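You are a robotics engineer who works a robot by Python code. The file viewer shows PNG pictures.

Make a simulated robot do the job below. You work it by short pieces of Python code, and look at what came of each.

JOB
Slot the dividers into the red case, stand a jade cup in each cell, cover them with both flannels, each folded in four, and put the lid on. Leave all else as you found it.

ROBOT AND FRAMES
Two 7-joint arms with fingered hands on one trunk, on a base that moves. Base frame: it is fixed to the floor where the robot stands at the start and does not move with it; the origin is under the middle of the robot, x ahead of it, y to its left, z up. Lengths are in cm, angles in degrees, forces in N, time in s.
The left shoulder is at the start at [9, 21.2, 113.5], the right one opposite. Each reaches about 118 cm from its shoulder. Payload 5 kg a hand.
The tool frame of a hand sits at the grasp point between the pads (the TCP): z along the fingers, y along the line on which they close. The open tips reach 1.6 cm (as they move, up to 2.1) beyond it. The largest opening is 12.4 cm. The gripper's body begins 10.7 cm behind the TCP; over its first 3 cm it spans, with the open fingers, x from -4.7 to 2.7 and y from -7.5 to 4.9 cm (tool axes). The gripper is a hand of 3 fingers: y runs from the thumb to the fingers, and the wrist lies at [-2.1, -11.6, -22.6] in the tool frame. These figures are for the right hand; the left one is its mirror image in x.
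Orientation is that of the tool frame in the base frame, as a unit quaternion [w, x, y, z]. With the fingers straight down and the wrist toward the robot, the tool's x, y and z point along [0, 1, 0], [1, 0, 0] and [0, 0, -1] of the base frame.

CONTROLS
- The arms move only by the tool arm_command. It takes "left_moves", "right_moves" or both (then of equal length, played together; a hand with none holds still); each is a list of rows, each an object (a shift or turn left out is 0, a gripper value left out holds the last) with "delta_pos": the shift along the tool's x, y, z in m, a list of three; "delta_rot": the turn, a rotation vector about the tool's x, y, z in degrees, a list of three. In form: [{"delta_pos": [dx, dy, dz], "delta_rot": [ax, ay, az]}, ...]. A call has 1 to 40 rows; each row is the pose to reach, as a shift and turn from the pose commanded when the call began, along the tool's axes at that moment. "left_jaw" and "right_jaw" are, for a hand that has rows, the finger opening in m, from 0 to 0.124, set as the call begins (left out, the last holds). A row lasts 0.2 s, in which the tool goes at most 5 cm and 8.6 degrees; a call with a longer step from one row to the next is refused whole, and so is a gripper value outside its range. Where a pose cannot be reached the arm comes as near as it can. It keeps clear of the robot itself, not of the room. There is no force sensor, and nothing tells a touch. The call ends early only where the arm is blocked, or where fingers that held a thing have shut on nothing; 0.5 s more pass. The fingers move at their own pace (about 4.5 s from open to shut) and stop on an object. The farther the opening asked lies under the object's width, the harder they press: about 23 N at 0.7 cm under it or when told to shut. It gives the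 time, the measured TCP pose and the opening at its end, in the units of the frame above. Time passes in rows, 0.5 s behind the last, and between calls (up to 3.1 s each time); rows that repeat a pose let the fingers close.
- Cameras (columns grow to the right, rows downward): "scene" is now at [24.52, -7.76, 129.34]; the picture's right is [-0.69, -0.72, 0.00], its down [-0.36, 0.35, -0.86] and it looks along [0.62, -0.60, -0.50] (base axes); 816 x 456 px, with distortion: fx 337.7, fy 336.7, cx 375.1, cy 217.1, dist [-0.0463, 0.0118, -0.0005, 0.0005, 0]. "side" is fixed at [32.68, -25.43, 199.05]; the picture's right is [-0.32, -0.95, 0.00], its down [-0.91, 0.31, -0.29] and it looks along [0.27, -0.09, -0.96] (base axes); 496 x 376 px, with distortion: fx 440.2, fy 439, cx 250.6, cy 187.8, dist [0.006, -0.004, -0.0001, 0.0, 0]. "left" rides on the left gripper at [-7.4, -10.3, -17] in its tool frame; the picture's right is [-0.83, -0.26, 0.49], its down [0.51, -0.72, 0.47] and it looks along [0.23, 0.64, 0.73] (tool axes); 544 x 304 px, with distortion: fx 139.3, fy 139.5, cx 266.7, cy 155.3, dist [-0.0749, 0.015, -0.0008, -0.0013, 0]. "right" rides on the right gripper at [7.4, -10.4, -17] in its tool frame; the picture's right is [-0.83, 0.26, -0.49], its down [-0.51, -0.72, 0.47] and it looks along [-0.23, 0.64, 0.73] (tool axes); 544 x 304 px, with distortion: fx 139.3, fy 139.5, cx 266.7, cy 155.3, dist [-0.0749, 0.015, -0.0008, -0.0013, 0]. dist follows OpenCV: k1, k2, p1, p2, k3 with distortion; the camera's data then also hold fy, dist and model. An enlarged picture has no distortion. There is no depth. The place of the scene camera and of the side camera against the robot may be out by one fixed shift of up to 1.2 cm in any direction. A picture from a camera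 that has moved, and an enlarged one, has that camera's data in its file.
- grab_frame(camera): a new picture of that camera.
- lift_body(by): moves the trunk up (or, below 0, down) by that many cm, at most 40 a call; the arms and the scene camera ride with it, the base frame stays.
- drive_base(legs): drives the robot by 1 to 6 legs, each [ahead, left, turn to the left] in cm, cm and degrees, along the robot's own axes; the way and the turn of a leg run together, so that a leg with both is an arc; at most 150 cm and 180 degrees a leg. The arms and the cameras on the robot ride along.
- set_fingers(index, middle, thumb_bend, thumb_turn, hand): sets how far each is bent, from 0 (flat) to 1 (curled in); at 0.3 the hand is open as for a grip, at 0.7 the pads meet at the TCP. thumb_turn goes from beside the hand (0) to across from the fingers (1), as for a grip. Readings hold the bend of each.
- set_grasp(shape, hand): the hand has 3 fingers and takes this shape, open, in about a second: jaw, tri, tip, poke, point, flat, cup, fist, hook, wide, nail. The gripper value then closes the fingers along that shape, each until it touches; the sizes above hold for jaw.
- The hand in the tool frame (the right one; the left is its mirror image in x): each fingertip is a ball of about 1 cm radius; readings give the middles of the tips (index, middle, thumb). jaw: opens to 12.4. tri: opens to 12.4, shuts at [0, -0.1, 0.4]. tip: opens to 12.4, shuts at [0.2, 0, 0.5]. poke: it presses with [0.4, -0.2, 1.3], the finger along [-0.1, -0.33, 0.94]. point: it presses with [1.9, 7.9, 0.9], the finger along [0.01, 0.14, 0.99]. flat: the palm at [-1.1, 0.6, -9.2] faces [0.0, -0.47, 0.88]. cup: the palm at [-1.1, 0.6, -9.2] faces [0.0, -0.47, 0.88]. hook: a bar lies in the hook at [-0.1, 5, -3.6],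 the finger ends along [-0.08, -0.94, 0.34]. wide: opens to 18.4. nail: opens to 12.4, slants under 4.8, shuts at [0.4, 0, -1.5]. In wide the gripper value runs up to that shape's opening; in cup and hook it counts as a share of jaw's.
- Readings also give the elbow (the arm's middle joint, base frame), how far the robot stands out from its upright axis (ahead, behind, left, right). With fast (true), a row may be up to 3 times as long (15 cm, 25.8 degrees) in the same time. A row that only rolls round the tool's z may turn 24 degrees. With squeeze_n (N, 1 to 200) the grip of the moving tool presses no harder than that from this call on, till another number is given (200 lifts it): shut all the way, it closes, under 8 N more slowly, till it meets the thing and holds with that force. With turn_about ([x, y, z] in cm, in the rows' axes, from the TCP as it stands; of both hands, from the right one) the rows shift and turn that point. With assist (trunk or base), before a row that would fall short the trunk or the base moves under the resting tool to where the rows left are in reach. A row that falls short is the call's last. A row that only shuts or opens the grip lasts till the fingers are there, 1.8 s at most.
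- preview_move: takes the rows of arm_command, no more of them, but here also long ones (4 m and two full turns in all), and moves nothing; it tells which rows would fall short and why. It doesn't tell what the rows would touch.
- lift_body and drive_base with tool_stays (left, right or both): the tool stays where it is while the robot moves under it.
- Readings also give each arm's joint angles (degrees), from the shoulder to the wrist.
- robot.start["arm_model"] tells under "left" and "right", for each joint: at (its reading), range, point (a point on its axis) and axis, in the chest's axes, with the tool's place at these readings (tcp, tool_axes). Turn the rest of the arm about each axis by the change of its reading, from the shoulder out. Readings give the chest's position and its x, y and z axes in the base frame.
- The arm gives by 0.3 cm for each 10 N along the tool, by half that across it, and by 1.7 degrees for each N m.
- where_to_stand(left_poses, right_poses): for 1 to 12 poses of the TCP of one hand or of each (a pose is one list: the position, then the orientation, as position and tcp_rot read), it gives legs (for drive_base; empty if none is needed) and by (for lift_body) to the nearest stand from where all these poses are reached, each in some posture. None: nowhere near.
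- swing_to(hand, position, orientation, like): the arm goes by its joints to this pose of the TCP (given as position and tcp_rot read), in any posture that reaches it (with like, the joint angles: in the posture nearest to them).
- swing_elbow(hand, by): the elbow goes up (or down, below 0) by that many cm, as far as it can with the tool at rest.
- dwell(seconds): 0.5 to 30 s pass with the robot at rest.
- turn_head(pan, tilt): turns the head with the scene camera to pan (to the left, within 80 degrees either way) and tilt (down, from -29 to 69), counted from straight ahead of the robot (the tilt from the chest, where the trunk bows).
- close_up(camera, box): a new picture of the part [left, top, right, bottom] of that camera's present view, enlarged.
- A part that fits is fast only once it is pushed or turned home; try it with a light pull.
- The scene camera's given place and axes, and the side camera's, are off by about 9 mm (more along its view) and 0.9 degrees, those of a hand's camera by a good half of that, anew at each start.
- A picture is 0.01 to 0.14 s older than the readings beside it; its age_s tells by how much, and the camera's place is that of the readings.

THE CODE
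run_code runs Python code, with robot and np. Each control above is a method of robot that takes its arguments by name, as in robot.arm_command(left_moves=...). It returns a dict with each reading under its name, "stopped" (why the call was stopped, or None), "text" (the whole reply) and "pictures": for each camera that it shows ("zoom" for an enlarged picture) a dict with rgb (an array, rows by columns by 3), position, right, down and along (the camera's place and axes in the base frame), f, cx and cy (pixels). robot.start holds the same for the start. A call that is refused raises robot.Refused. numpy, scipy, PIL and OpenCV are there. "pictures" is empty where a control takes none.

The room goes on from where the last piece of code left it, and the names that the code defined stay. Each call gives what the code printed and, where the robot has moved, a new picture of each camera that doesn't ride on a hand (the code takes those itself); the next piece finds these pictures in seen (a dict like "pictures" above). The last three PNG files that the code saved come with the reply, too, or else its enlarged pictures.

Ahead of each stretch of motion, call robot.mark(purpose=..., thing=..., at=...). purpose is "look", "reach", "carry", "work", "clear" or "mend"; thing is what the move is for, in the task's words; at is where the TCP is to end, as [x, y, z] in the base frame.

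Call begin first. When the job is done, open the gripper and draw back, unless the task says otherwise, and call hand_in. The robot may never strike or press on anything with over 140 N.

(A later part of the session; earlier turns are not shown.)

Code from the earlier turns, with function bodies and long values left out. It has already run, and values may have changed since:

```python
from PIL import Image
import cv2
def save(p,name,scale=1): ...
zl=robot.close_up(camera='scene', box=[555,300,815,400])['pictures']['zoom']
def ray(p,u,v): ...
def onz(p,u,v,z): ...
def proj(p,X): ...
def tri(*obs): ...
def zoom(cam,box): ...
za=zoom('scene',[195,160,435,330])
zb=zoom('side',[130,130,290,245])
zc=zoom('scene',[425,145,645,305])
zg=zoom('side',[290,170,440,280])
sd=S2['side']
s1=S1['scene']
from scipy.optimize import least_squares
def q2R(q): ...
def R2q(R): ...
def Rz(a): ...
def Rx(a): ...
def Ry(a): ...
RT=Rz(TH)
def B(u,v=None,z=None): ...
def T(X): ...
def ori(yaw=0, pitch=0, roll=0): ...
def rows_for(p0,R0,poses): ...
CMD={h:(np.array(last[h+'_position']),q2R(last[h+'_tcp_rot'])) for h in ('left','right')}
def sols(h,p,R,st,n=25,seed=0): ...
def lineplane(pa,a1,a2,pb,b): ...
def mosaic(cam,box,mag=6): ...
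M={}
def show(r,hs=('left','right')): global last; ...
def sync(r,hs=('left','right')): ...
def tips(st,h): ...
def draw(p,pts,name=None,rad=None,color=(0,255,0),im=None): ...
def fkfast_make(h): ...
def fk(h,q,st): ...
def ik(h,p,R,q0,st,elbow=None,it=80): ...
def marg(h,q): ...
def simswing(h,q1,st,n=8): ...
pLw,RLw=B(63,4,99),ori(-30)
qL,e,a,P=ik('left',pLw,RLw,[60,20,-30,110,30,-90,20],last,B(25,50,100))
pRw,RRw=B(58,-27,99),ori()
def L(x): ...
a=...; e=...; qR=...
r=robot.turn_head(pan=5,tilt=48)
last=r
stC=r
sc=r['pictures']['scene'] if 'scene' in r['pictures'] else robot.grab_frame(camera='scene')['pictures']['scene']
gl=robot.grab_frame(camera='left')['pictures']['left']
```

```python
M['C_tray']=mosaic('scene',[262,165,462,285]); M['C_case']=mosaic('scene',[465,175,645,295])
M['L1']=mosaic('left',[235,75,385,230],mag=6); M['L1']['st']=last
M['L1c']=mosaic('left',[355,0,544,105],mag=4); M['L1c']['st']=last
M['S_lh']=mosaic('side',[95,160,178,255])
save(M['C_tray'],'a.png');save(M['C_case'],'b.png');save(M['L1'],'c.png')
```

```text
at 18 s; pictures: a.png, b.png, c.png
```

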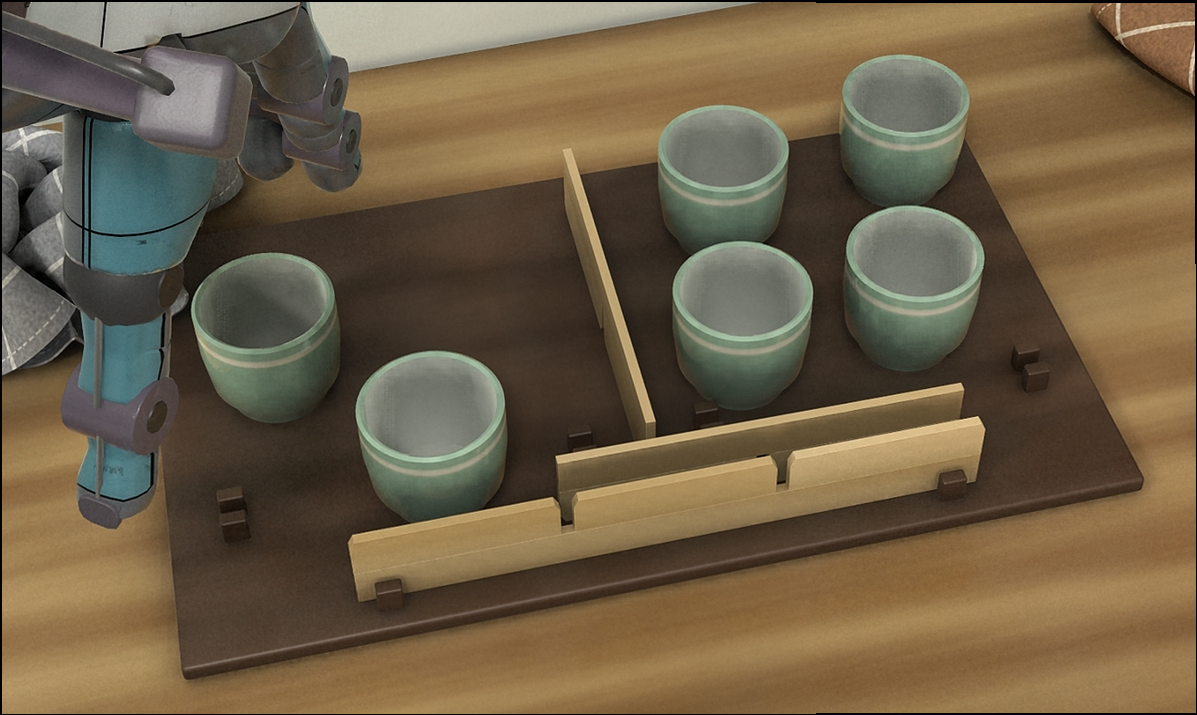

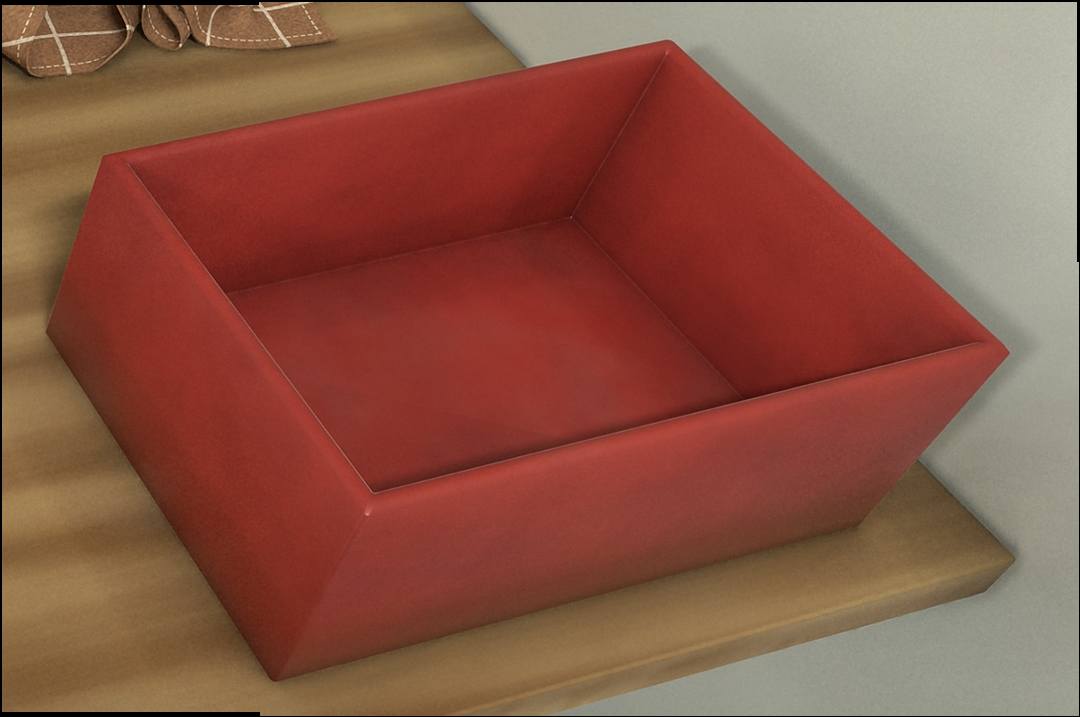

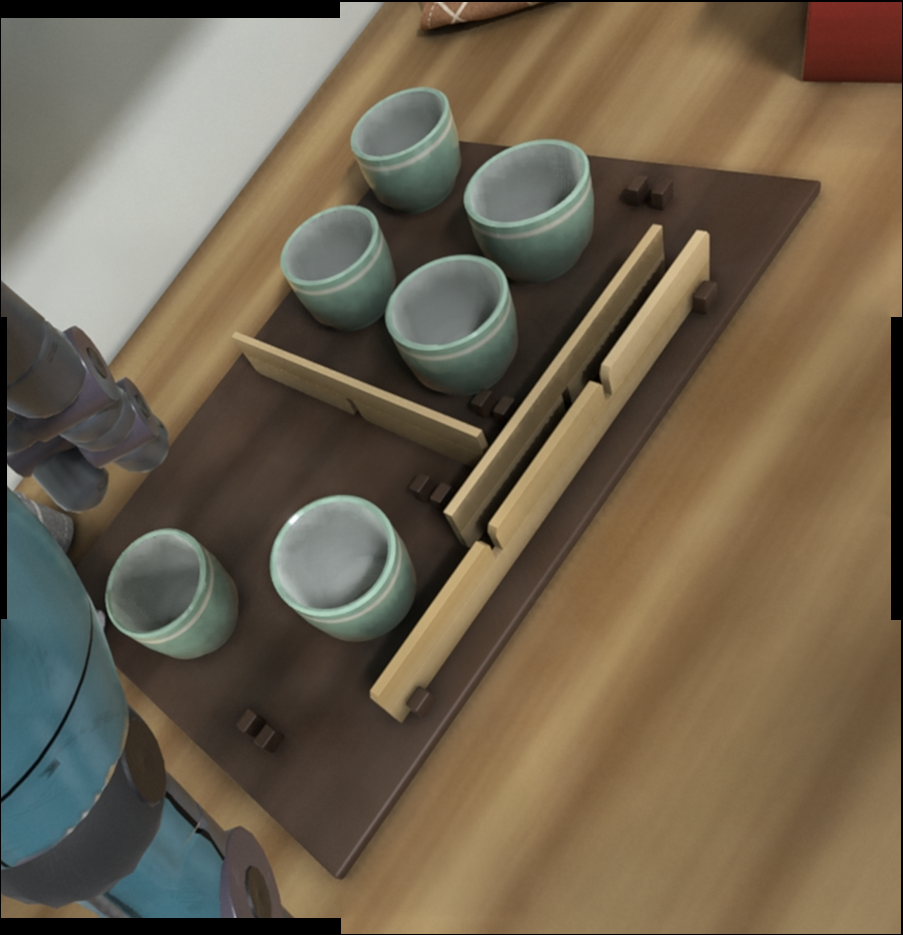

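```python
def Exp(v): return cv2.Rodrigues(np.radians(np.array(v,float)))[0]
PAR={};PRI={}
def addp(k,v,s=None):
    if k in PAR: return
    PAR[k]=np.atleast_1d(np.array(v,float)).copy(); PRI[k]=(PAR[k].copy(),None if s is None else np.ones(len(PAR[k]))*s)
addp('m_scene',np.zeros(6),[.55,.55,.55,.5,.5,.8]); addp('sh_scene',np.zeros(3),0.4)
addp('m_side',np.zeros(6),[1,1,1,1.2,1.2,1.2])
for h in ('left','right'): addp('m_'+h,np.zeros(6),[.35,.35,.35,.3,.3,.4])
addp('standA',np.zeros(3),[1,1,1]);addp('standB',np.zeros(3),[.4,.4,.4])
def camfix(p,P=None):
    P=P or PAR; cam=p['cam']
    R=np.array([p['right'],p['down'],p['along']]).T; U,_,V=np.linalg.svd(R); R=U@V; o=np.array(p['position'],float)
    m=P['m_'+cam]; o=o+R@m[3:]; R=R@Exp(m[:3])
    if cam=='scene': o=o+P['sh_scene']
    v=p.get('view')
    if v and v in P:
        d=P[v]; c=p.get('piv',o); E=Exp(d[:3]); o=c+E@(o-c)+d[3:]; R=E@R
    s=p.get('stand')
    if s: d=P[s]; E=Rz(d[2]); o=E@o+np.r_[d[:2],0]; R=E@R
    q=dict(p); q.update(position=o,right=R[:,0],down=R[:,1],along=R[:,2]); return q
def handfix(X,view,piv,P=None):
    P=P or PAR; d=P[view]; return piv+(np.array(X)-piv)@Exp(d[:3]).T+d[3:]
def tag(p,cam,view=None,stand=None,piv=None):
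    p['cam']=cam;p['view']=view;p['stand']=stand
    if piv is not None: p['piv']=np.array(piv,float)
    if view: addp(view,np.zeros(6),[.06,.06,.06,.06,.06,.06] if cam=='scene' else [.2,.2,.2,.2,.2,.2])
    return p
for p in (M['A_tray'],M['A_case'],zc,za): tag(p,'scene','vA','standA')
for p in (M['S_tray'],M['S_case'],M['S_lh'],zb,zg): tag(p,'side')
for p in (M['C_tray'],M['C_case']): tag(p,'scene','vC')
for p in (M['B_case'],M['B_rh'],M['B_lh']): tag(p,'scene','vB','standB')
tag(M['C_rh'],'scene','vC0')
for p in (M['L1'],M['L1c']): tag(p,'left','hL1',piv=stC['left_position'])
addp('hR0',np.zeros(6),[.2,.2,.2,.25,.25,.25])
# objects, table frame
addp('z0',75.);addp('ztray',75.7,0.5);addp('hdiv',4.2,0.5);addp('tdiv',0.5,0.1);addp('hcup',6.,0.5);addp('rcup',3.2,0.3)
addp('long',[65.4,-9.9,-2]);addp('Ll',25.8);addp('s1',[67.3,-14.2,-2.4]);addp('s2',[76.9,-10,88]);addp('Ls',17.1);addp('notch',[4.3,0.35,2.1],0.3)
for k,c in dict(c1=(77.7,4.6),c2=(70.5,-1.1),c3=(73.2,-15.1),c4=(73.3,-22.9),c5=(81.9,-16.8),c6=(83.1,-26)).items(): addp(k,c)
addp('case',[57,-50.5,0]);addp('cdim',[18.8,27.5,11.5,0.7,0.7],[2,2,2,.2,.2]);addp('tNR',[45.5,-69])
def loc(o,d,s,z):  # d along +u, s along +v for yaw 0
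    a=np.radians(o[2]); return RT@np.array([o[0]+d*np.cos(a)-s*np.sin(a),o[1]+d*np.sin(a)+s*np.cos(a),z])
def model(P):
    zt=P['ztray'][0];H=P['hdiv'][0];t=P['tdiv'][0];Ll=P['Ll'][0];Ls=P['Ls'][0];z0=P['z0'][0];W,Lc,Hc,tw,tf=P['cdim'];n,nw,nd=P['notch']
    m={k:B(*P[k],zt+P['hcup'][0]) for k in ('c1','c2','c3','c4','c5','c6')}
    m['s1L']=loc(P['s1'],0,Ls/2,zt+H);m['s1R']=loc(P['s1'],0,-Ls/2,zt+H);m['s2N']=loc(P['s2'],0,Ls/2,zt+H);m['s2F']=loc(P['s2'],0,-Ls/2,zt+H)
    m['lBL']=loc(P['long'],-t/2,Ll/2,zt);m['lBR']=loc(P['long'],-t/2,-Ll/2,zt)
    m['lTL']=loc(P['long'],0,Ll/2-.2,zt+H);m['lTR']=loc(P['long'],0,-Ll/2+.2,zt+H)
    for k,s in dict(n1l=n+nw,n1r=n-nw,n2l=-n+nw,n2r=-n-nw).items(): m[k]=loc(P['long'],-t/2,s,zt+nd)
    for k,(a,b) in dict(FL=(1,1),FR=(1,-1),NL=(-1,1),NR=(-1,-1)).items():
        m['cT'+k]=loc(P['case'],a*(W/2-.07),b*(Lc/2-.07),z0+Hc-.07);m['cB'+k]=loc(P['case'],a*(W/2-.05),b*(Lc/2-.05),z0+.05);m['cI'+k]=loc(P['case'],a*(W/2-tw),b*(Lc/2-tw),z0+tf)
    m['tNR']=B(*P['tNR'],z0-.1)
    for i,k in enumerate(('li','lm','lt')): m[k]=handfix(tips(stC,'left')[i],'hL1',np.array(stC['left_position']),P)
    for i,k in enumerate(('ri','rm','rt')): m[k]=handfix(tips(stC,'right')[i],'hR0',np.array(stC['right_position']),P)
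    return m
OBS=[(M['A_tray'],2,dict(c1=(196,459),c2=(431,559),c3=(838,366),c4=(1050,301),c5=(798,209),c6=(1015,128),s1L=(613,607),s1R=(1130,451),s2N=(734,545),s2F=(603,235),lTL=(333,748),lTR=(1158,488),lBL=(355,838),lBR=(1164,571),n1l=(627,704),n1r=(647,699),n2l=(909,612),n2r=(926,607))),
(M['C_tray'],2,dict(c1=(263,303),c2=(430,407),c3=(742,291),c4=(914,252),c5=(723,149),c6=(905,96),s1L=(557,459),s1R=(962,386),s2N=(649,423),s2F=(567,150),lTL=(353,538),lTR=(979,420),lBL=(358,601),lBR=(979,481),n1l=(561,533),n1r=(577,531),n2l=(777,489),n2r=(790,487),lm=(266,152),li=(333,163),lt=(116,492))),
(M['L1'],2,dict(c1=(157,586),c2=(332,554),c3=(448,304),c4=(527,184),c5=(330,249),c6=(400,130),s1L=(449,511),s1R=(657,227),s2N=(481,432),s2F=(236,336),lTL=(378,692),lTR=(702,233),lBL=(402,721),cBFL=(803,80),lm=(76,480),li=(136,439))),
(zb,1,dict(c1=(74,165),c2=(141,236),c3=(291,187),c4=(376,175),c5=(300,95),c6=(396,70),s1L=(196,264),s1R=(383,248),s2N=(240,250),s2F=(229,75))),
(M['C_case'],2.5,dict(cTFL=(104,155),cTFR=(669,40),cTNR=(1009,352),cTNL=(368,510),cBFL=(46,332),cBNL=(274,681),cBNR=(858,526),cIFR=(571,217),tNR=(1016,559))),
(zc,1.5,dict(cTFL=(167,129),cTFR=(452,42),cTNR=(677,172),cTNL=(365,305),cBNL=(318,422),cBFL=(146,243),cIFR=(411,150),tNR=(684,295))),
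(M['S_case'],2.5,dict(cTFL=(72,120),cTFR=(666,47),cTNR=(762,455),cTNL=(147,532),cBNL=(108,560),cIFR=(584,124),tNR=(793,537))),
(M['C_rh'],4,dict(ri=(148,304),rm=(203,290),rt=(835,480)))]
def solve(resf,keys=None,loss='soft_l1',verbose=True,nfev=40):
    keys=keys or list(PAR); sz=[len(PAR[k]) for k in keys]; idx=np.r_[0,np.cumsum(sz)]
    def unpack(x):
        P=dict(PAR); P.update({k:x[idx[i]:idx[i+1]] for i,k in enumerate(keys)}); return P
    def f(x):
        P=unpack(x); e=resf(P)
        if loss: e=np.sign(e)*np.sqrt(2*(np.sqrt(1+e*e)-1))
        return np.concatenate([e]+[(P[k]-PRI[k][0])/PRI[k][1] for k in keys if PRI[k][1] is not None])
    s=least_squares(f,np.concatenate([PAR[k] for k in keys]),x_scale='jac',max_nfev=nfev,diff_step=None)
    PAR.update({k:v.copy() for k,v in unpack(s.x).items()})
    sd_=np.sqrt(np.diag(np.linalg.pinv(s.jac.T@s.jac)))
    SD={k:sd_[idx[i]:idx[i+1]] for i,k in enumerate(keys)}
    if verbose: print('cost',round(s.cost,1),'n',len(s.fun))
    return SD
def res_pts(P):
    m=model(P); out=[]
    for p,s,o in OBS:
        out.append(((np.atleast_2d(proj(camfix(p,P),[m[k] for k in o]))-np.array(list(o.values())))/s).ravel())
    return np.concatenate(out)
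SD=solve(res_pts)
for k in PAR: print(k,PAR[k],'+-',SD[k].max().round(2))
m=model(PAR)
for p,s,o in OBS:
    e=np.atleast_2d(proj(camfix(p),[m[k] for k in o]))-np.array(list(o.values())); print({k:x.round(0).tolist() for k,x in zip(o,e) if np.abs(x).max()>1.6*s})
```

```text
cost 80.9 n 266
m_scene [ 1.4   0.17 -0.45  0.27  0.11  0.17] +- 0.41
sh_scene [ 0.35 -0.15 -0.12] +- 0.34
m_side [-0.23  0.48  0.25  0.2  -0.1  -1.88] +- 0.72
m_left [ 0.06 -0.29 -0.04  0.14  0.42  1.35] +- 0.26
m_right [-0.  0. -0.  0.  0.  0.] +- 0.4
standA [-0.08 -0.56 -0.17] +- 0.19
standB [-0. -0. -0.] +- 0.4
vA [ 0.06  0.03  0.   -0.   -0.   -0.09] +- 0.06
vC [-0.06 -0.06  0.01  0.01 -0.01  0.08] +- 0.06
vB [ 0.  0. -0.  0. -0.  0.] +- 0.06
vC0 [-0.    0.   -0.   -0.    0.01  0.01] +- 0.06
hL1 [-0.07 -0.18 -0.1  -0.11  0.1  -0.48] +- 0.18
hR0 [-0.   -0.01 -0.03  0.05 -0.1  -0.15] +- 0.22
z0 [78.56] +- 0.34
ztray [79.17] +- 0.31
hdiv [3.75] +- 0.09
tdiv [0.43] +- 0.09
hcup [5.21] +- 0.12
rcup [3.2] +- 0.3
long [ 64.27 -11.15  -1.84] +- 0.29
Ll [25.41] +- 0.16
s1 [ 66.02 -15.27  -2.23] +- 0.35
s2 [ 75.49 -11.25  87.87] +- 0.34
Ls [16.63] +- 0.11
notch [4.35 0.28 1.97] +- 0.07
c1 [76.33  2.98] +- 0.35
c2 [69.07 -2.55] +- 0.31
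c3 [ 71.86 -16.13] +- 0.33
c4 [ 72.02 -23.76] +- 0.34
c5 [ 80.43 -17.86] +- 0.37
c6 [ 81.71 -26.86] +- 0.39
case [ 56.37 -51.11   0.07] +- 0.39
cdim [18.42 27.02 10.82  0.74  0.75] +- 0.19
tNR [ 44.23 -69.59] +- 0.52
{}
{'lm': [-6.0, -0.0], 'lt': [3.0, -13.0]}
{'c1': [1.0, -3.0], 'lTL': [-4.0, -1.0], 'li': [4.0, -0.0]}
{}
{}
{'cBNL': [-3.0, 1.0]}
{}
{}
at 18 s; pictures: none, as the robot has not moved
```

```python
PAR_bak={k:v.copy() for k,v in PAR.items()}
OBS_all=OBS
OBS=[(p,s,{k:v for k,v in o.items() if k not in ('li','lm','lt','ri','rm','rt')}) for p,s,o in OBS_all[:-1]]
SD=solve(res_pts)
for k in ['m_scene','sh_scene','m_side','m_left','hL1','standA','z0','Ll','cdim']: print(k,PAR[k],'+-',SD[k].max().round(2))
a=draw(camfix(M['L1']),tips(stC,'left'),None,1.0)[300:620,0:300]
b=draw(camfix(M['C_tray']),tips(stC,'left'),None,1.0)[0:560,0:400]
c=draw(camfix(M['S_lh']),tips(stC,'left'),None,1.0)
d=draw(camfix(M['C_rh']),tips(stC,'right'),None,1.0)[150:,:1000]
def hcat(ims,name=None,h=None):
    h=h or max(i.shape[0] for i in ims); out=np.concatenate([cv2.resize(i,(int(i.shape[1]*h/i.shape[0]),h),interpolation=cv2.INTER_CUBIC) for i in ims],1)
    if name: Image.fromarray(out).save(name)
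    return out
hcat([a,b,c],'a.png',560); Image.fromarray(d).save('b.png')
```

```text
cost 61.1 n 250
m_scene [ 1.5   0.26 -0.31  0.19  0.6   0.17] +- 0.52
sh_scene [ 0.03 -0.16 -0.31] +- 0.35
m_side [-0.26  0.47  0.47  0.43  0.38 -1.84] +- 0.74
m_left [-0.28  0.12  0.22  0.39  0.52  1.24] +- 0.33
hL1 [ 0.09 -0.03 -0.03  0.02  0.04 -0.42] +- 0.19
standA [-0.11 -0.61 -0.18] +- 0.22
z0 [77.91] +- 0.39
Ll [25.52] +- 0.18
cdim [18.48 27.1  10.86  0.74  0.76] +- 0.22
at 18 s; pictures: a.png, b.png
```

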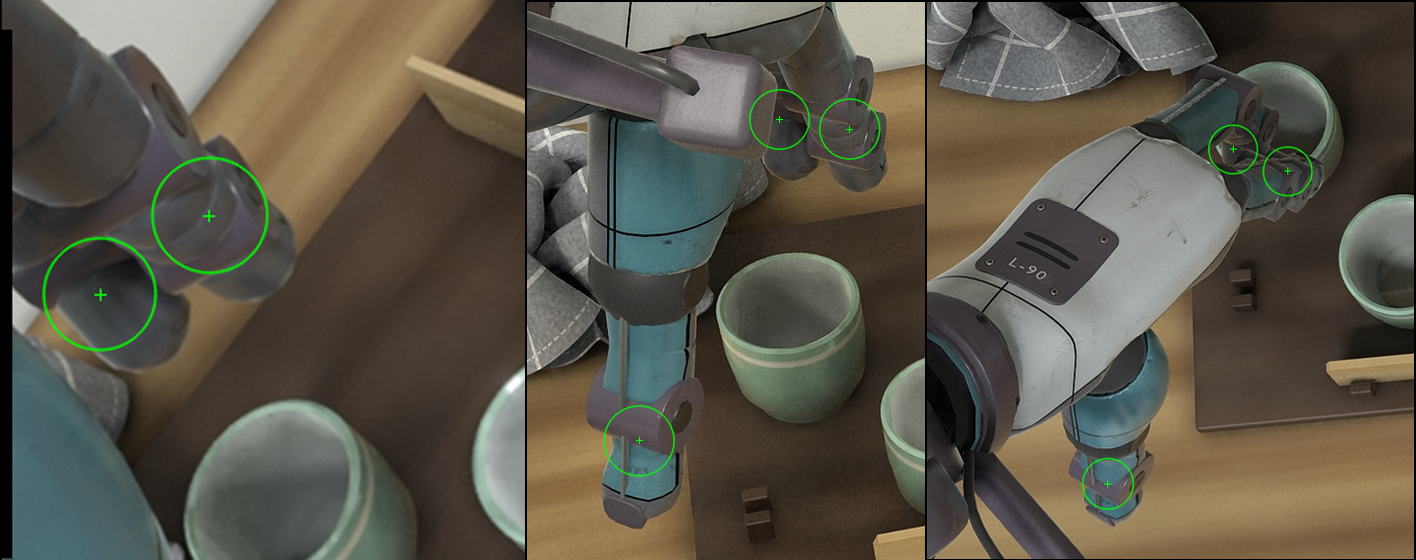

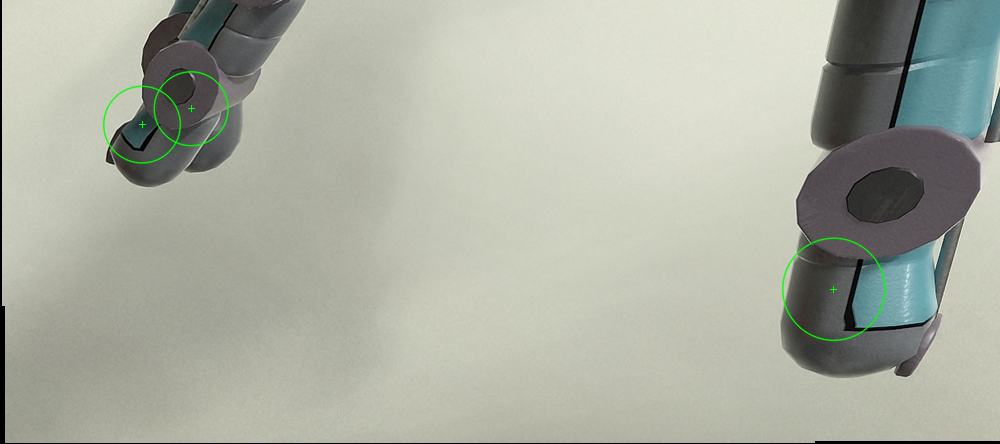

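```python
f1=tag(zoom('scene',[321,370,457,446]),'scene','vC'); f2=tag(zoom('side',[202,260,285,323]),'side')
f3=tag(zoom('scene',[440,10,630,75]),'scene','vC'); f4=tag(zoom('side',[310,50,476,115]),'side')
hcat([f1['rgb'][:,200:600],f2['rgb']],'a.png',453); hcat([f3['rgb'],f4['rgb']],'b.png',453)
print(f1['rgb'].shape,f2['rgb'].shape,f3['rgb'].shape,f4['rgb'].shape)
```

```text
(453, 816, 3) (375, 496, 3) (453, 816, 3) (375, 496, 3)
at 18 s; pictures: a.png, b.png
```

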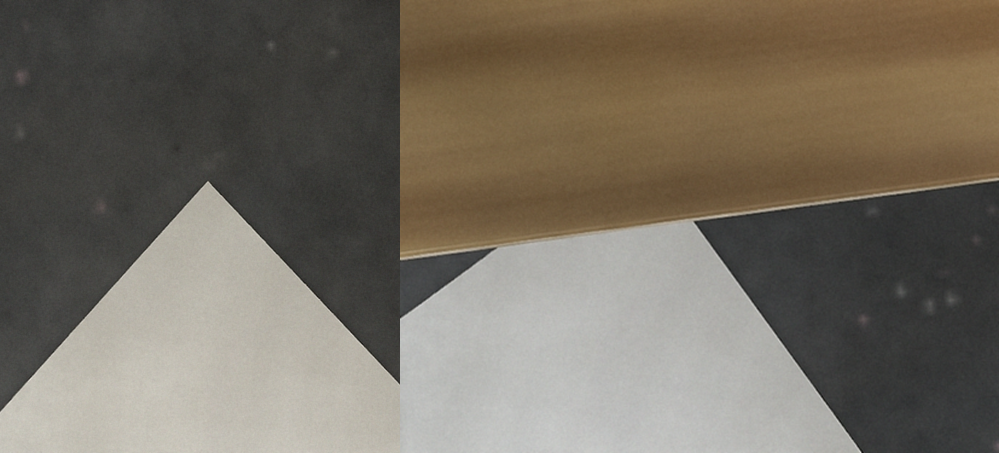

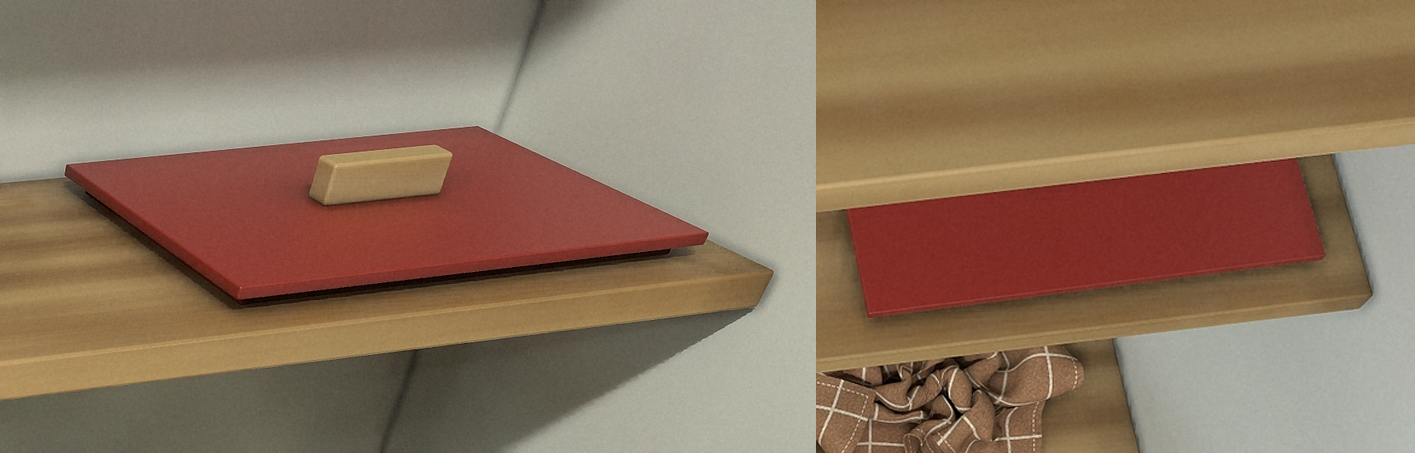

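```python
tag(zl,'scene','vA1','standA')
addp('tile',[55,-20]);addp('lid',[87,-52.5,0]);addp('ldim',[18.5,27.2,116]);addp('shNR',[76,-69,115])
model0=model
def model(P):
    m=model0(P); m['tile']=B(*P['tile'],0); m['shNR']=B(P['shNR'])
    for k,(a,b) in dict(FL=(1,1),FR=(1,-1),NL=(-1,1),NR=(-1,-1)).items(): m['lid'+k]=loc(P['lid'],a*P['ldim'][0]/2,b*P['ldim'][1]/2,P['ldim'][2])
    return m
OBS=OBS_all+[(f1,1.5,dict(tile=(408,181))),(f2,2,dict(tile=(197.6,120.4))),(f3,1.5,dict(lidFL=(66,165),lidFR=(478,126),lidNR=(709,233),lidNL=(239,289),shNR=(774,271))),(f4,1.2,dict(lidNL=(43,258.3),lidNR=(420.5,210.3),shNR=(460.3,241.7))),(zl,1.5,dict(lidFL=(37,177),lidFR=(415,172),lidNR=(779,270),lidNL=(272,279)))]
print(tri((camfix(f1),408,181),(camfix(f2),197.6,120.4)))
SD=solve(res_pts)
for k in ['m_scene','sh_scene','m_side','m_left','hL1','standA','z0','Ll','Ls','cdim','case','tNR','lid','ldim','shNR']: print(k,PAR[k],'+-',SD[k].max().round(2))
m=model(PAR)
for p,s,o in OBS:
    e=np.atleast_2d(proj(camfix(p),[m[k] for k in o]))-np.array(list(o.values())); print({k:x.round(0).tolist() for k,x in zip(o,e) if np.abs(x).max()>1.6*s},end=' ')
```

```text
(array([ 49.18, -25.5 ,  -7.51]), [0.22, 0.22])
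cost 88.5 n 300
m_scene [ 1.46  0.23 -0.34  0.22 -0.05  0.78] +- 0.29
sh_scene [ 0.15  0.11 -0.  ] +- 0.27
m_side [-0.88  0.23  0.42  0.53 -1.29 -1.24] +- 0.43
m_left [ 0.09 -0.27  0.05  0.14  0.43  1.33] +- 0.25
hL1 [-0.06 -0.19 -0.13 -0.09  0.12 -0.45] +- 0.18
standA [-0.1  -0.32 -0.22] +- 0.16
z0 [78.86] +- 0.32
Ll [25.16] +- 0.14
Ls [16.47] +- 0.1
cdim [18.27 26.78 10.72  0.8   0.78] +- 0.16
case [ 56.24 -50.61  -0.06] +- 0.34
tNR [ 44.13 -68.87] +- 0.44
lid [ 86.   -52.51   0.73] +- 0.4
ldim [ 18.18  26.85 117.73] +- 0.21
shNR [ 74.89 -68.96 116.41] +- 0.44
{} {'lm': [-6.0, -0.0], 'lt': [4.0, -11.0]} {'c1': [0.0, -3.0], 'lTL': [-4.0, -1.0], 'li': [4.0, -0.0]} {} {} {'cBNL': [-3.0, 1.0]} {'cTNL': [-4.0, 2.0]} {'rm': [-6.0, -2.0]} {} {'tile': [-0.0, 3.0]} {} {} {}
at 18 s; pictures: none, as the robot has not moved
```

```python
PAR_bak={k:v.copy() for k,v in PAR.items()}
for zz in (76,77,78,79,80):
    PAR['z0']=np.array([float(zz)]); PRI['ztray']=(np.array([zz+.7]),np.array([.5]))
    SD=solve(res_pts,[k for k in PAR if k!='z0'])
    print(zz,*[f'{k}{PAR[k].round(2)}' for k in ['m_scene','m_side','m_left','hL1','Ll']])
PRI['ztray']=(PRI['ztray'][0],None)
camfix0=camfix
addp('fs',np.zeros(4),0.015)
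def camfix(p,P=None):
    P=P or PAR; q=camfix0(p,P); s=1+P['fs'][['scene','side','left','right'].index(p['cam'])]; q['f']=q['f']*s
    if 'fy' in q: q['fy']=q['fy']*s
    return q
SD=solve(res_pts)
for k in ['m_scene','sh_scene','m_side','m_left','hL1','z0','Ll']: print(k,PAR[k],'+-',SD[k].max().round(2))
print(PAR['fs']*100,SD['fs']*100)
```

```text
cost 120.1 n 300
76 m_scene[ 1.41  0.27 -0.21  0.09  0.24  0.86] m_side[-1.1  -0.17  0.36  2.07 -2.82 -3.15] m_left[-0.08 -0.64  0.18  0.17  0.32  2.2 ] hL1[ 0.08 -0.25 -0.07 -0.1   0.12 -0.79] Ll[25.96]
cost 92.3 n 300
77 m_scene[ 1.43  0.23 -0.24  0.14  0.13  0.82] m_side[-1.04 -0.07  0.36  1.57 -2.29 -2.46] m_left[-0.04 -0.54  0.14  0.18  0.35  1.86] hL1[ 0.04 -0.24 -0.09 -0.1   0.12 -0.66] Ll[25.62]
cost 70.1 n 300
78 m_scene[ 1.46  0.19 -0.28  0.2   0.01  0.78] m_side[-0.95  0.04  0.35  1.05 -1.71 -1.78] m_left[ 0.   -0.44  0.1   0.19  0.38  1.51] hL1[-0.   -0.23 -0.1  -0.1   0.13 -0.52] Ll[25.3]
cost 54.2 n 300
79 m_scene[ 1.47  0.17 -0.31  0.26 -0.11  0.74] m_side[-0.83  0.17  0.34  0.53 -1.07 -1.14] m_left[ 0.04 -0.34  0.05  0.2   0.41  1.15] hL1[-0.05 -0.21 -0.12 -0.09  0.13 -0.37] Ll[24.98]
cost 45.1 n 300
80 m_scene[ 1.49  0.14 -0.35  0.32 -0.24  0.69] m_side[-0.69  0.29  0.33  0.01 -0.41 -0.52] m_left[ 0.08 -0.22  0.01  0.2   0.44  0.79] hL1[-0.09 -0.2  -0.13 -0.09  0.13 -0.21] Ll[24.67]
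cost 41.1 n 303
m_scene [ 1.55  0.15 -0.39  0.31 -0.24  0.3 ] +- 0.29
sh_scene [0.24 0.12 0.05] +- 0.27
m_side [-0.41  0.43  0.28 -0.42  0.31  0.06] +- 0.91
m_left [ 0.17 -0.14 -0.04  0.18  0.48  0.39] +- 0.33
hL1 [-0.15 -0.19 -0.15 -0.11  0.1  -0.07] +- 0.18
z0 [80.65] +- 0.39
Ll [24.42] +- 0.16
[0.74 0.1  1.11 0.  ] [0.44 0.84 1.   1.5 ]
at 18 s; pictures: none, as the robot has not moved
```

```python
camfix=camfix0; PAR.pop('fs'); PRI.pop('fs')
def solve(resf,keys=None,verbose=True,it=25,hub=1.5):
    keys=keys or list(PAR); sz=[len(PAR[k]) for k in keys]; idx=np.r_[0,np.cumsum(sz)]
    def unpack(x):
        P=dict(PAR); P.update({k:x[idx[i]:idx[i+1]] for i,k in enumerate(keys)}); return P
    x=np.concatenate([PAR[k] for k in keys]); x0=np.concatenate([PRI[k][0] for k in keys])
    w0=np.concatenate([np.full(len(PAR[k]),1e-6) if PRI[k][1] is None else 1/PRI[k][1]**2 for k in keys])
    for n in range(it):
        e=resf(unpack(x)); J=np.empty((len(e),len(x)))
        for j in range(len(x)):
            y=x.copy(); y[j]+=1e-3; J[:,j]=(resf(unpack(y))-e)/1e-3
        w=1/(1+(e/hub/2)**2) if n>1 else np.minimum(1,hub/np.maximum(np.abs(e),1e-9))
        H=J.T@(J*w[:,None])+np.diag(w0); dx=-np.linalg.solve(H,J.T@(w*e)+w0*(x-x0)); x=x+dx
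        if np.abs(dx).max()<2e-3 and n>2: break
    PAR.update({k:v.copy() for k,v in unpack(x).items()}); e=resf(PAR)
    sd_=np.sqrt(np.diag(np.linalg.inv(H)))
    if verbose: print('it',n,'rms',np.sqrt((w*e*e).sum()/w.sum()).round(2),'n',len(e),'prior',(w0*(x-x0)**2).sum().round(1))
    return {k:sd_[idx[i]:idx[i+1]] for i,k in enumerate(keys)}
PRI['m_scene']=(np.zeros(6),np.array([.9,.9,.6,.5,.5,.8]))
SD=solve(res_pts)
for k in PAR:
    if k[0]!='v': print(k,PAR[k],'+-',SD[k].max().round(2))
sdf=camfix(tag(dict(sd),'side')); s1f=camfix(tag(dict(s1),'scene','vA1','standA')); scf=camfix(tag(dict(sc),'scene','vC'))
for b in [(190,137),(500,143),(810,152)]: print('shelf2 low edge',T(lineplane(sdf,(0,113),(496,53),s1f,b)))
z0=PAR['z0'][0]
print('table NL',T(onz(scf,226,382,z0)),T(onz(sdf,92,309,z0)),'FR',T(onz(scf,513,145,z0)))
print('skirting foot',[T(onz(scf,*p,0)) for p in [(484,320),(557,455)]], [T(onz(sdf,*p,0)) for p in [(353,280),(371,374)]])
```

```text
it 5 rms 0.52 n 212 prior 28.4
m_scene [ 1.54  0.11 -0.39  0.39 -0.35  0.66] +- 0.29
sh_scene [0.23 0.2  0.05] +- 0.27
m_side [-0.53  0.41  0.29 -0.45  0.18  0.07] +- 0.41
m_left [ 0.13 -0.18 -0.06  0.21  0.47  0.59] +- 0.25
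m_right [0. 0. 0. 0. 0. 0.] +- 0.4
standA [-0.1  -0.02 -0.31] +- 0.16
standB [0. 0. 0.] +- 0.4
hL1 [-0.16 -0.23 -0.18 -0.11  0.15 -0.05] +- 0.18
hR0 [-0.02 -0.04 -0.05  0.08 -0.33  0.08] +- 0.2
z0 [80.84] +- 0.36
ztray [81.68] +- 0.34
hdiv [3.5] +- 0.08
tdiv [0.47] +- 0.09
hcup [4.87] +- 0.11
rcup [3.2] +- 0.3
long [ 63.04 -10.54  -1.92] +- 0.28
Ll [24.39] +- 0.14
s1 [ 64.75 -14.51  -2.28] +- 0.29
s2 [ 73.86 -10.66  87.77] +- 0.33
Ls [15.99] +- 0.1
notch [4.17 0.27 1.84] +- 0.06
c1 [74.7   3.01] +- 0.34
c2 [67.71 -2.3 ] +- 0.3
c3 [ 70.38 -15.37] +- 0.31
c4 [ 70.53 -22.7 ] +- 0.32
c5 [ 78.64 -17.04] +- 0.35
c6 [ 79.86 -25.7 ] +- 0.36
case [ 55.49 -49.09   0.02] +- 0.35
cdim [17.77 26.04 10.4   0.77  0.75] +- 0.16
tNR [ 43.76 -66.85] +- 0.45
tile [ 52.6  -13.79] +- 0.3
lid [ 84.23 -50.77   0.84] +- 0.41
ldim [ 17.64  26.09 118.73] +- 0.22
shNR [ 73.53 -66.82 117.4 ] +- 0.46
shelf2 low edge [ 65.25  21.84 148.23]
shelf2 low edge [ 65.59 -13.34 148.27]
shelf2 low edge [ 65.97 -54.04 148.33]
table NL [43.64 22.09 80.84] [43.8  22.14 80.84] FR [ 94.54 -66.15  80.84]
skirting foot [array([ 73.18, -65.79,   0.  ]), array([ 18.52, -66.05,   0.  ])] [array([ 46.12, -65.66,   0.  ]), array([  7.05, -65.7 ,   0.  ])]
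at 18 s; pictures: none, as the robot has not moved
```

```python
robot.mark(purpose='reach',thing='long divider',at=L(B(63,-3,84.3)))
r=robot.drive_base(legs=[[-9,0,-4]],tool_stays='left'); show(r); sync(r)
pRw,RRw=B(57,-24,101),ori()
qR,e,a,P=ik('right',pRw,RRw,qR,last,B(12,-38,100)); print(qR.round(0),e,a,marg('right',qR)); simswing('right',qR,last,8)
```

```text
t 20.5 stopped None base [-7.18, 14.64, -37.2] chest [-4.07, 12.27, 130.2] out [80.0, 31.0, 63.0, 68.0]
left T [63.31  3.86 98.99] open 12.36 q [59.2, 45.0, -32.2, 117.3, 39.7, -87.8, 37.1] elbow [ 39.  49. 103.]
right T [ -0.77 -36.87 133.99] open 12.38 q [91.8, 131.2, -28.3, 142.1, 120.2, -70.7, 24.8] elbow [-54. -31. 143.]
[ 67.  22. -34. 105.  36. -91.  18.] 3.748130668885766e-07 0.0 24.11478028308366
   0.0 tcp [ -1. -37. 134.] wrist [-12. -34. 157.] elb [-54. -31. 143.]
   0.12 tcp [  5. -42. 133.] wrist [ -7. -39. 156.] elb [-48. -40. 140.]
   0.25 tcp [ 12. -45. 131.] wrist [  0. -42. 153.] elb [-40. -48. 137.]
   0.38 tcp [ 21. -47. 128.] wrist [  8. -45. 150.] elb [-31. -53. 131.]
   0.5 tcp [ 29. -47. 123.] wrist [ 16. -46. 145.] elb [-22. -56. 125.]
   0.62 tcp [ 37. -45. 118.] wrist [ 24. -44. 140.] elb [-13. -55. 118.]
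   0.75 tcp [ 45. -40. 112.] wrist [ 32. -41. 134.] elb [ -4. -52. 111.]
   0.88 tcp [ 52. -33. 106.] wrist [ 39. -34. 128.] elb [  4. -46. 105.]
   1.0 tcp [ 57. -24. 101.] wrist [ 45. -26. 124.] elb [ 10. -38. 100.]
at 20 s; pictures: scene, side
```

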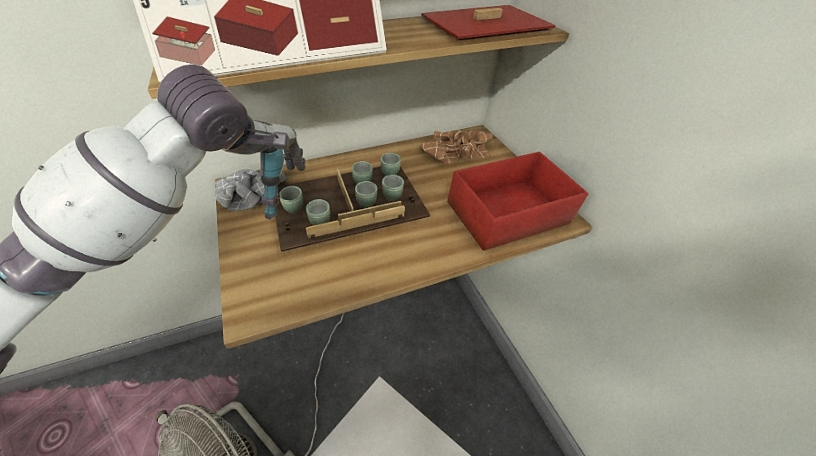

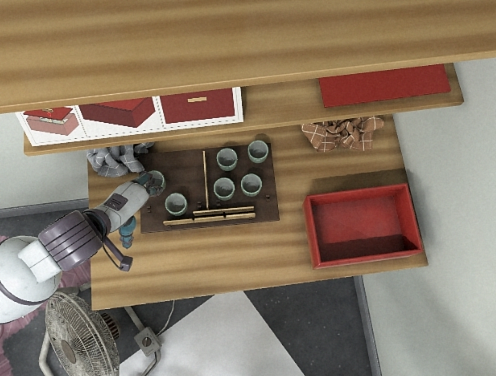

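```python
qR,e,a,P=ik('right',pRw,RRw,qR,last,B(8,-29,90)); print(qR.round(0),marg('right',qR))
q0=np.array(last['right_joint angles']); print(min(T(fk('right',q0+(qR-q0)*f,last)[2][3])[1] for f in np.linspace(0,1,41)))
robot.mark(purpose='reach',thing='long divider',at=L(B(63,-3,84.3)))
r=robot.swing_to(hand='right',position=L(pRw),orientation=R2q(RRw),like=L(qR)); show(r); sync(r); stD=r
gr=robot.grab_frame(camera='right')['pictures']['right']; save(gr,'r.png',2)
```

```text
[ 60.  10. -20. 105.  25. -99.   5.] 16.387384980618066
-55.98261203663515
t 27.3 stopped None base [-7.2, 14.66, -37.2] chest [-4.14, 12.31, 130.19] out [86.0, 26.0, 63.0, 47.0]
left T [63.24  3.89 99.01] open 12.36 q [59.2, 45.0, -32.2, 117.3, 39.6, -87.8, 37.1] elbow [ 39.  49. 103.]
right T [ 56.98 -24.02 100.98] open 12.38 q [67.8, 23.6, -36.2, 104.6, 37.4, -89.7, 19.5] elbow [ 10. -39. 100.]
at 27 s; pictures: scene, side, r.png
```

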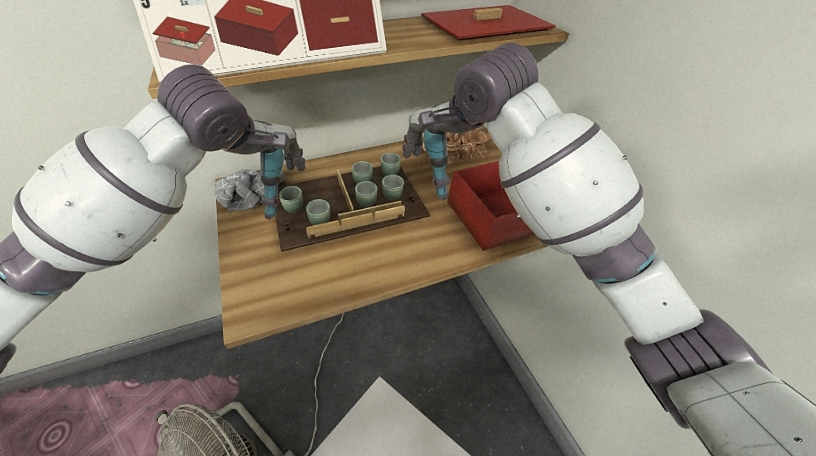

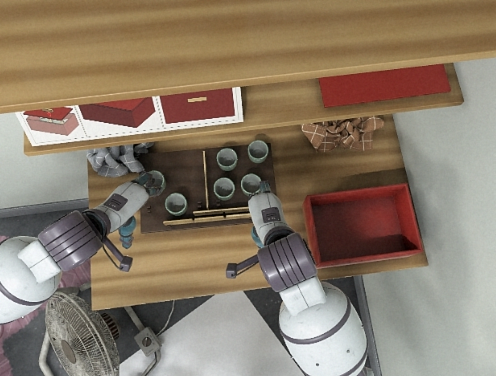

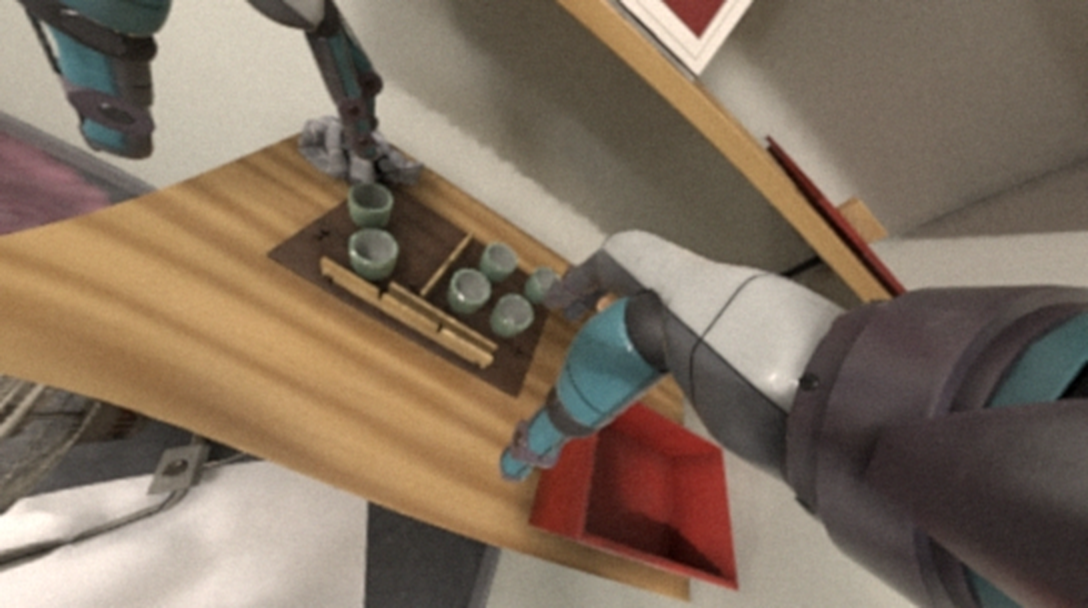

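```python
addp('standC',np.zeros(3),[.5,.5,.5])
for k in ('C_tray','C_case','C_rh','L1','L1c'): M[k]['stand']='standC'
for p in (f1,f3): p['stand']='standC'
M['D_tray']=tag(mosaic('scene',[258,130,448,255]),'scene','vD')
M['R1']=tag(mosaic('right',[130,80,305,205]),'right','hR1',piv=stD['right_position'])
M['R1c']=tag(mosaic('right',[245,195,380,304]),'right','hR1',piv=stD['right_position'])
M['L2']=tag(mosaic('left',[235,75,385,230]),'left','hL2',piv=stD['left_position'])
M['S_hands']=tag(mosaic('side',[205,165,288,260]),'side')
def stand_apply(X,s,P): d=P[s]; return Rz(d[2])@X+np.r_[d[:2],0]
model1=model
def model(P):
    m=model1(P)
    for k in ('li','lm','lt','ri','rm','rt'): m[k]=stand_apply(m[k],'standC',P)
    for h,v in (('left','hL2'),('right','hR1')):
        for X,k in zip(handfix(tips(stD,h),v,np.array(stD[h+'_position']),P),'imt'): m['D'+h[0]+k]=X
    return m
m=model(PAR)
ks=['c1','c2','c3','c4','c5','c6','s1L','s1R','s2N','s2F','lTL','lTR','lBL','lBR','Dli','Dlm','Dlt','Dri','Drm','Drt']
draw(camfix(M['D_tray']),[m[k] for k in ks],'a.png'); draw(camfix(M['R1']),[m[k] for k in ks],'b.png'); draw(camfix(M['R1c']),[m[k] for k in m if k[0]=='c' or k=='Drt'],'c.png')
```

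```text
at 27 s; pictures: a.png, b.png, c.png
```

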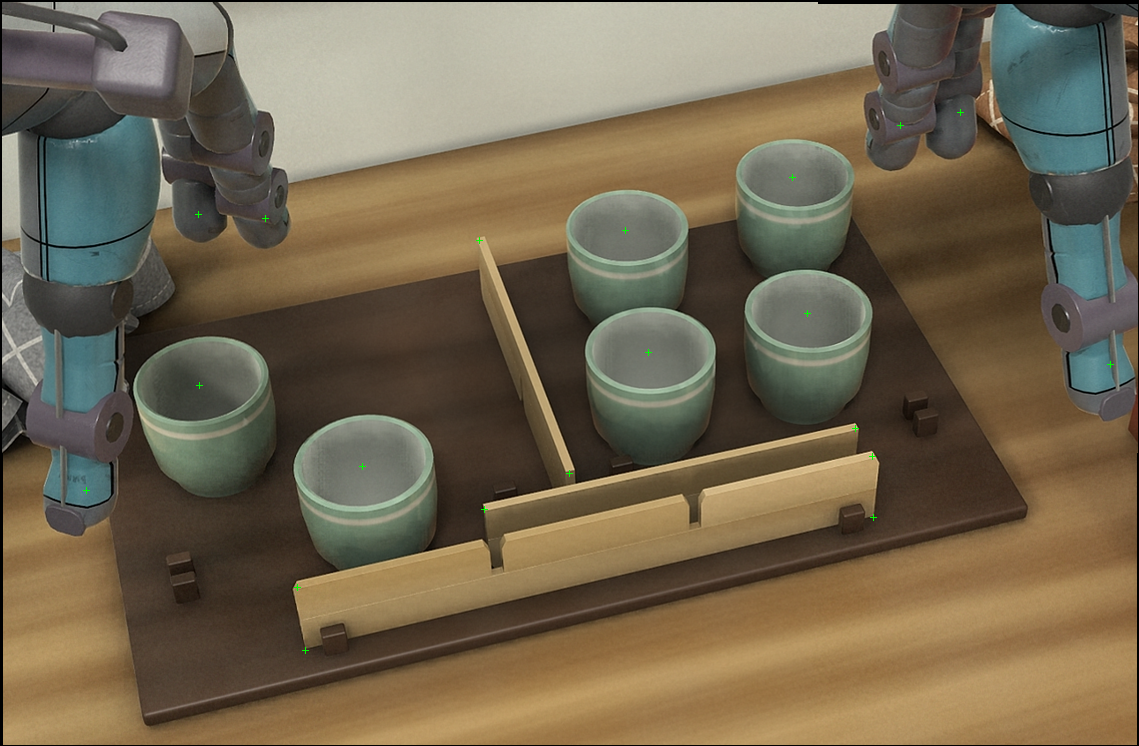

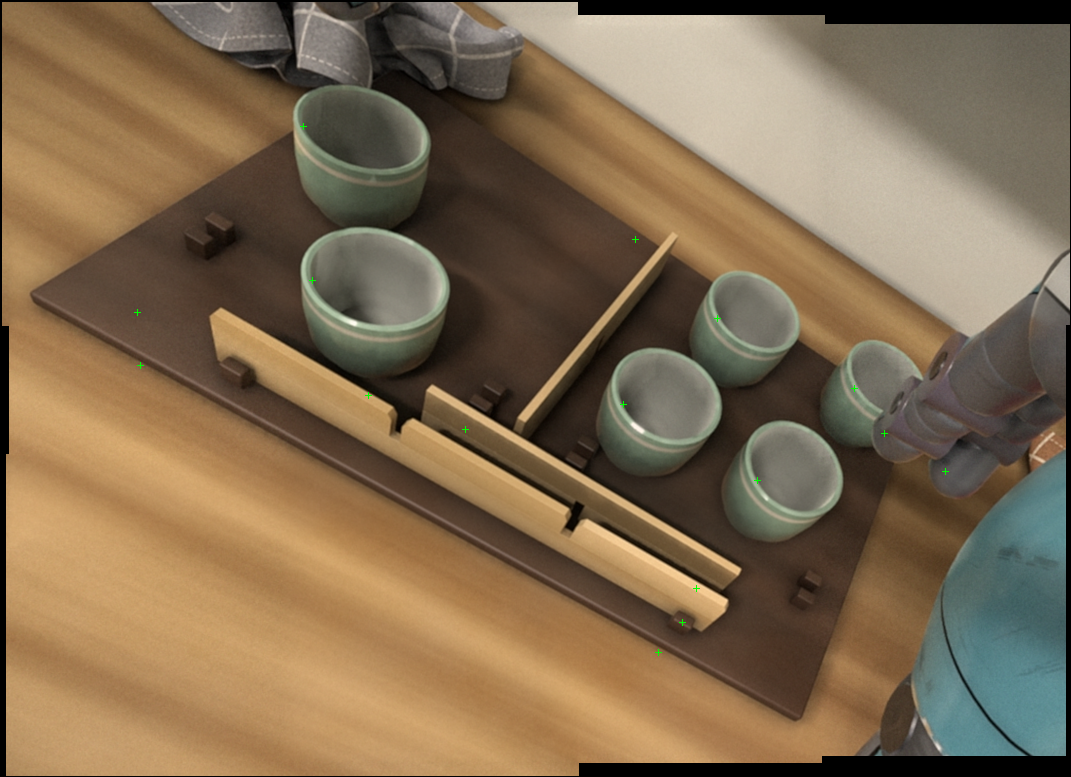

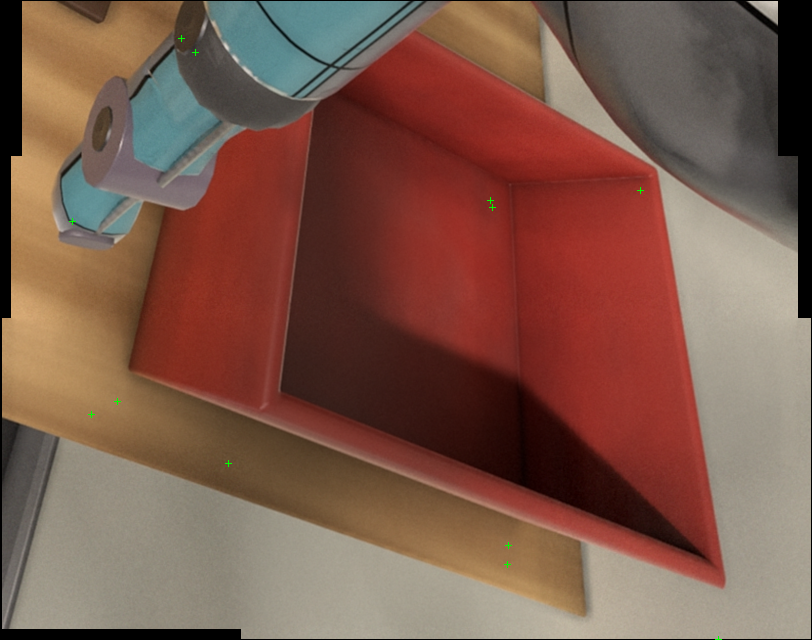

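```python
OBS+=[(M['D_tray'],1.5,dict(c1=(202,382),c2=(364,464),c3=(650,351),c4=(808,312),c5=(627,229),c6=(794,176),s1L=(485,507),s1R=(856,426),s2N=(569,472),s2F=(481,238),lTL=(298,583),lTR=(873,453),lBL=(305,649),lBR=(875,516))),
(M['D_tray'],3,dict(Dlm=(199,216),Dli=(262,222),Dlt=(80,497),Dri=(891,144),Drm=(951,133),Drt=(1101,383))),
(M['R1'],2,dict(c1=(361,127),c2=(375,278),c3=(664,398),c4=(791,468),c5=(751,313),s1L=(431,389),s1R=(738,571),s2N=(521,424),s2F=(673,235),lTL=(218,312),lTR=(723,604),lBL=(218,360),lBR=(704,630))),
(M['R1'],3,dict(Dri=(903,432),Drm=(960,467))),
(M['R1c'],2.5,dict(cBNL=(129,370),cTNL=(264,408),cTNR=(725,587),cTFR=(657,171),cIFR=(511,184),tNR=(587,616)))]
for h in ('left','right'): PRI['m_'+h]=(np.zeros(6),np.array([.55,.55,.55,.4,.4,.6]))
SD=solve(res_pts)
for k in ['m_scene','sh_scene','m_side','m_left','m_right','hL1','hL2','hR0','hR1','standC','z0','ztray','hdiv','hcup','long','Ll','Ls','cdim','case']: print(k,PAR[k],'+-',SD[k].max().round(2))
m=model(PAR)
for p,s,o in OBS:
    e=np.atleast_2d(proj(camfix(p),[m[k] for k in o]))-np.array(list(o.values())); print({k:x.round(0).tolist() for k,x in zip(o,e) if np.abs(x).max()>1.6*s},end=' ')
a=draw(camfix(M['S_hands']),[m[k] for k in ('Dri','Drm','Drt')],None,1.0)
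b=draw(camfix(M['R1']),[m[k] for k in ('Dri','Drm','Drt')],None,1.0)[300:560,800:1060]
c=draw(camfix(M['R1c']),[m[k] for k in ('Dri','Drm','Drt')],None,1.0)[40:300,0:260]
d=draw(camfix(M['D_tray']),[m[k] for k in ('Dri','Drm','Drt')],None,1.0)[0:460,820:]
hcat([a,b,c,d],'a.png',450)
```

```text
it 4 rms 0.55 n 294 prior 42.5
m_scene [ 1.59  0.15 -0.42  0.52 -0.4   0.66] +- 0.28
sh_scene [0.4  0.16 0.03] +- 0.26
m_side [-0.51  0.47  0.36 -0.22 -0.3  -0.04] +- 0.39
m_left [ 0.32 -0.28 -0.06  0.23  0.55  0.88] +- 0.28
m_right [-0.68 -0.77  0.12 -0.28 -0.22 -1.13] +- 0.26
hL1 [-0.16 -0.21 -0.17 -0.06 -0.02  0.08] +- 0.18
hL2 [-0.02 -0.03 -0.07 -0.01 -0.07  0.09] +- 0.2
hR0 [-0.03 -0.04 -0.06  0.14 -0.4   0.14] +- 0.2
hR1 [ 0.08  0.17  0.01 -0.14  0.3  -0.25] +- 0.19
standC [ 0.19 -0.09 -0.1 ] +- 0.18
z0 [80.75] +- 0.3
ztray [81.49] +- 0.28
hdiv [3.54] +- 0.07
hcup [4.99] +- 0.09
long [ 63.61 -10.93  -1.95] +- 0.26
Ll [24.5] +- 0.12
Ls [16.06] +- 0.08
cdim [17.81 26.13 10.43  0.76  0.78] +- 0.14
case [ 55.93 -49.57  -0.08] +- 0.28
{} {'lm': [-4.0, 1.0], 'lt': [3.0, -7.0]} {'c1': [-0.0, -3.0]} {} {} {} {} {} {} {} {} {} {} {} {} {'c1': [0.0, 4.0], 's2N': [-1.0, -3.0]} {} {}
at 27 s; pictures: a.png
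```

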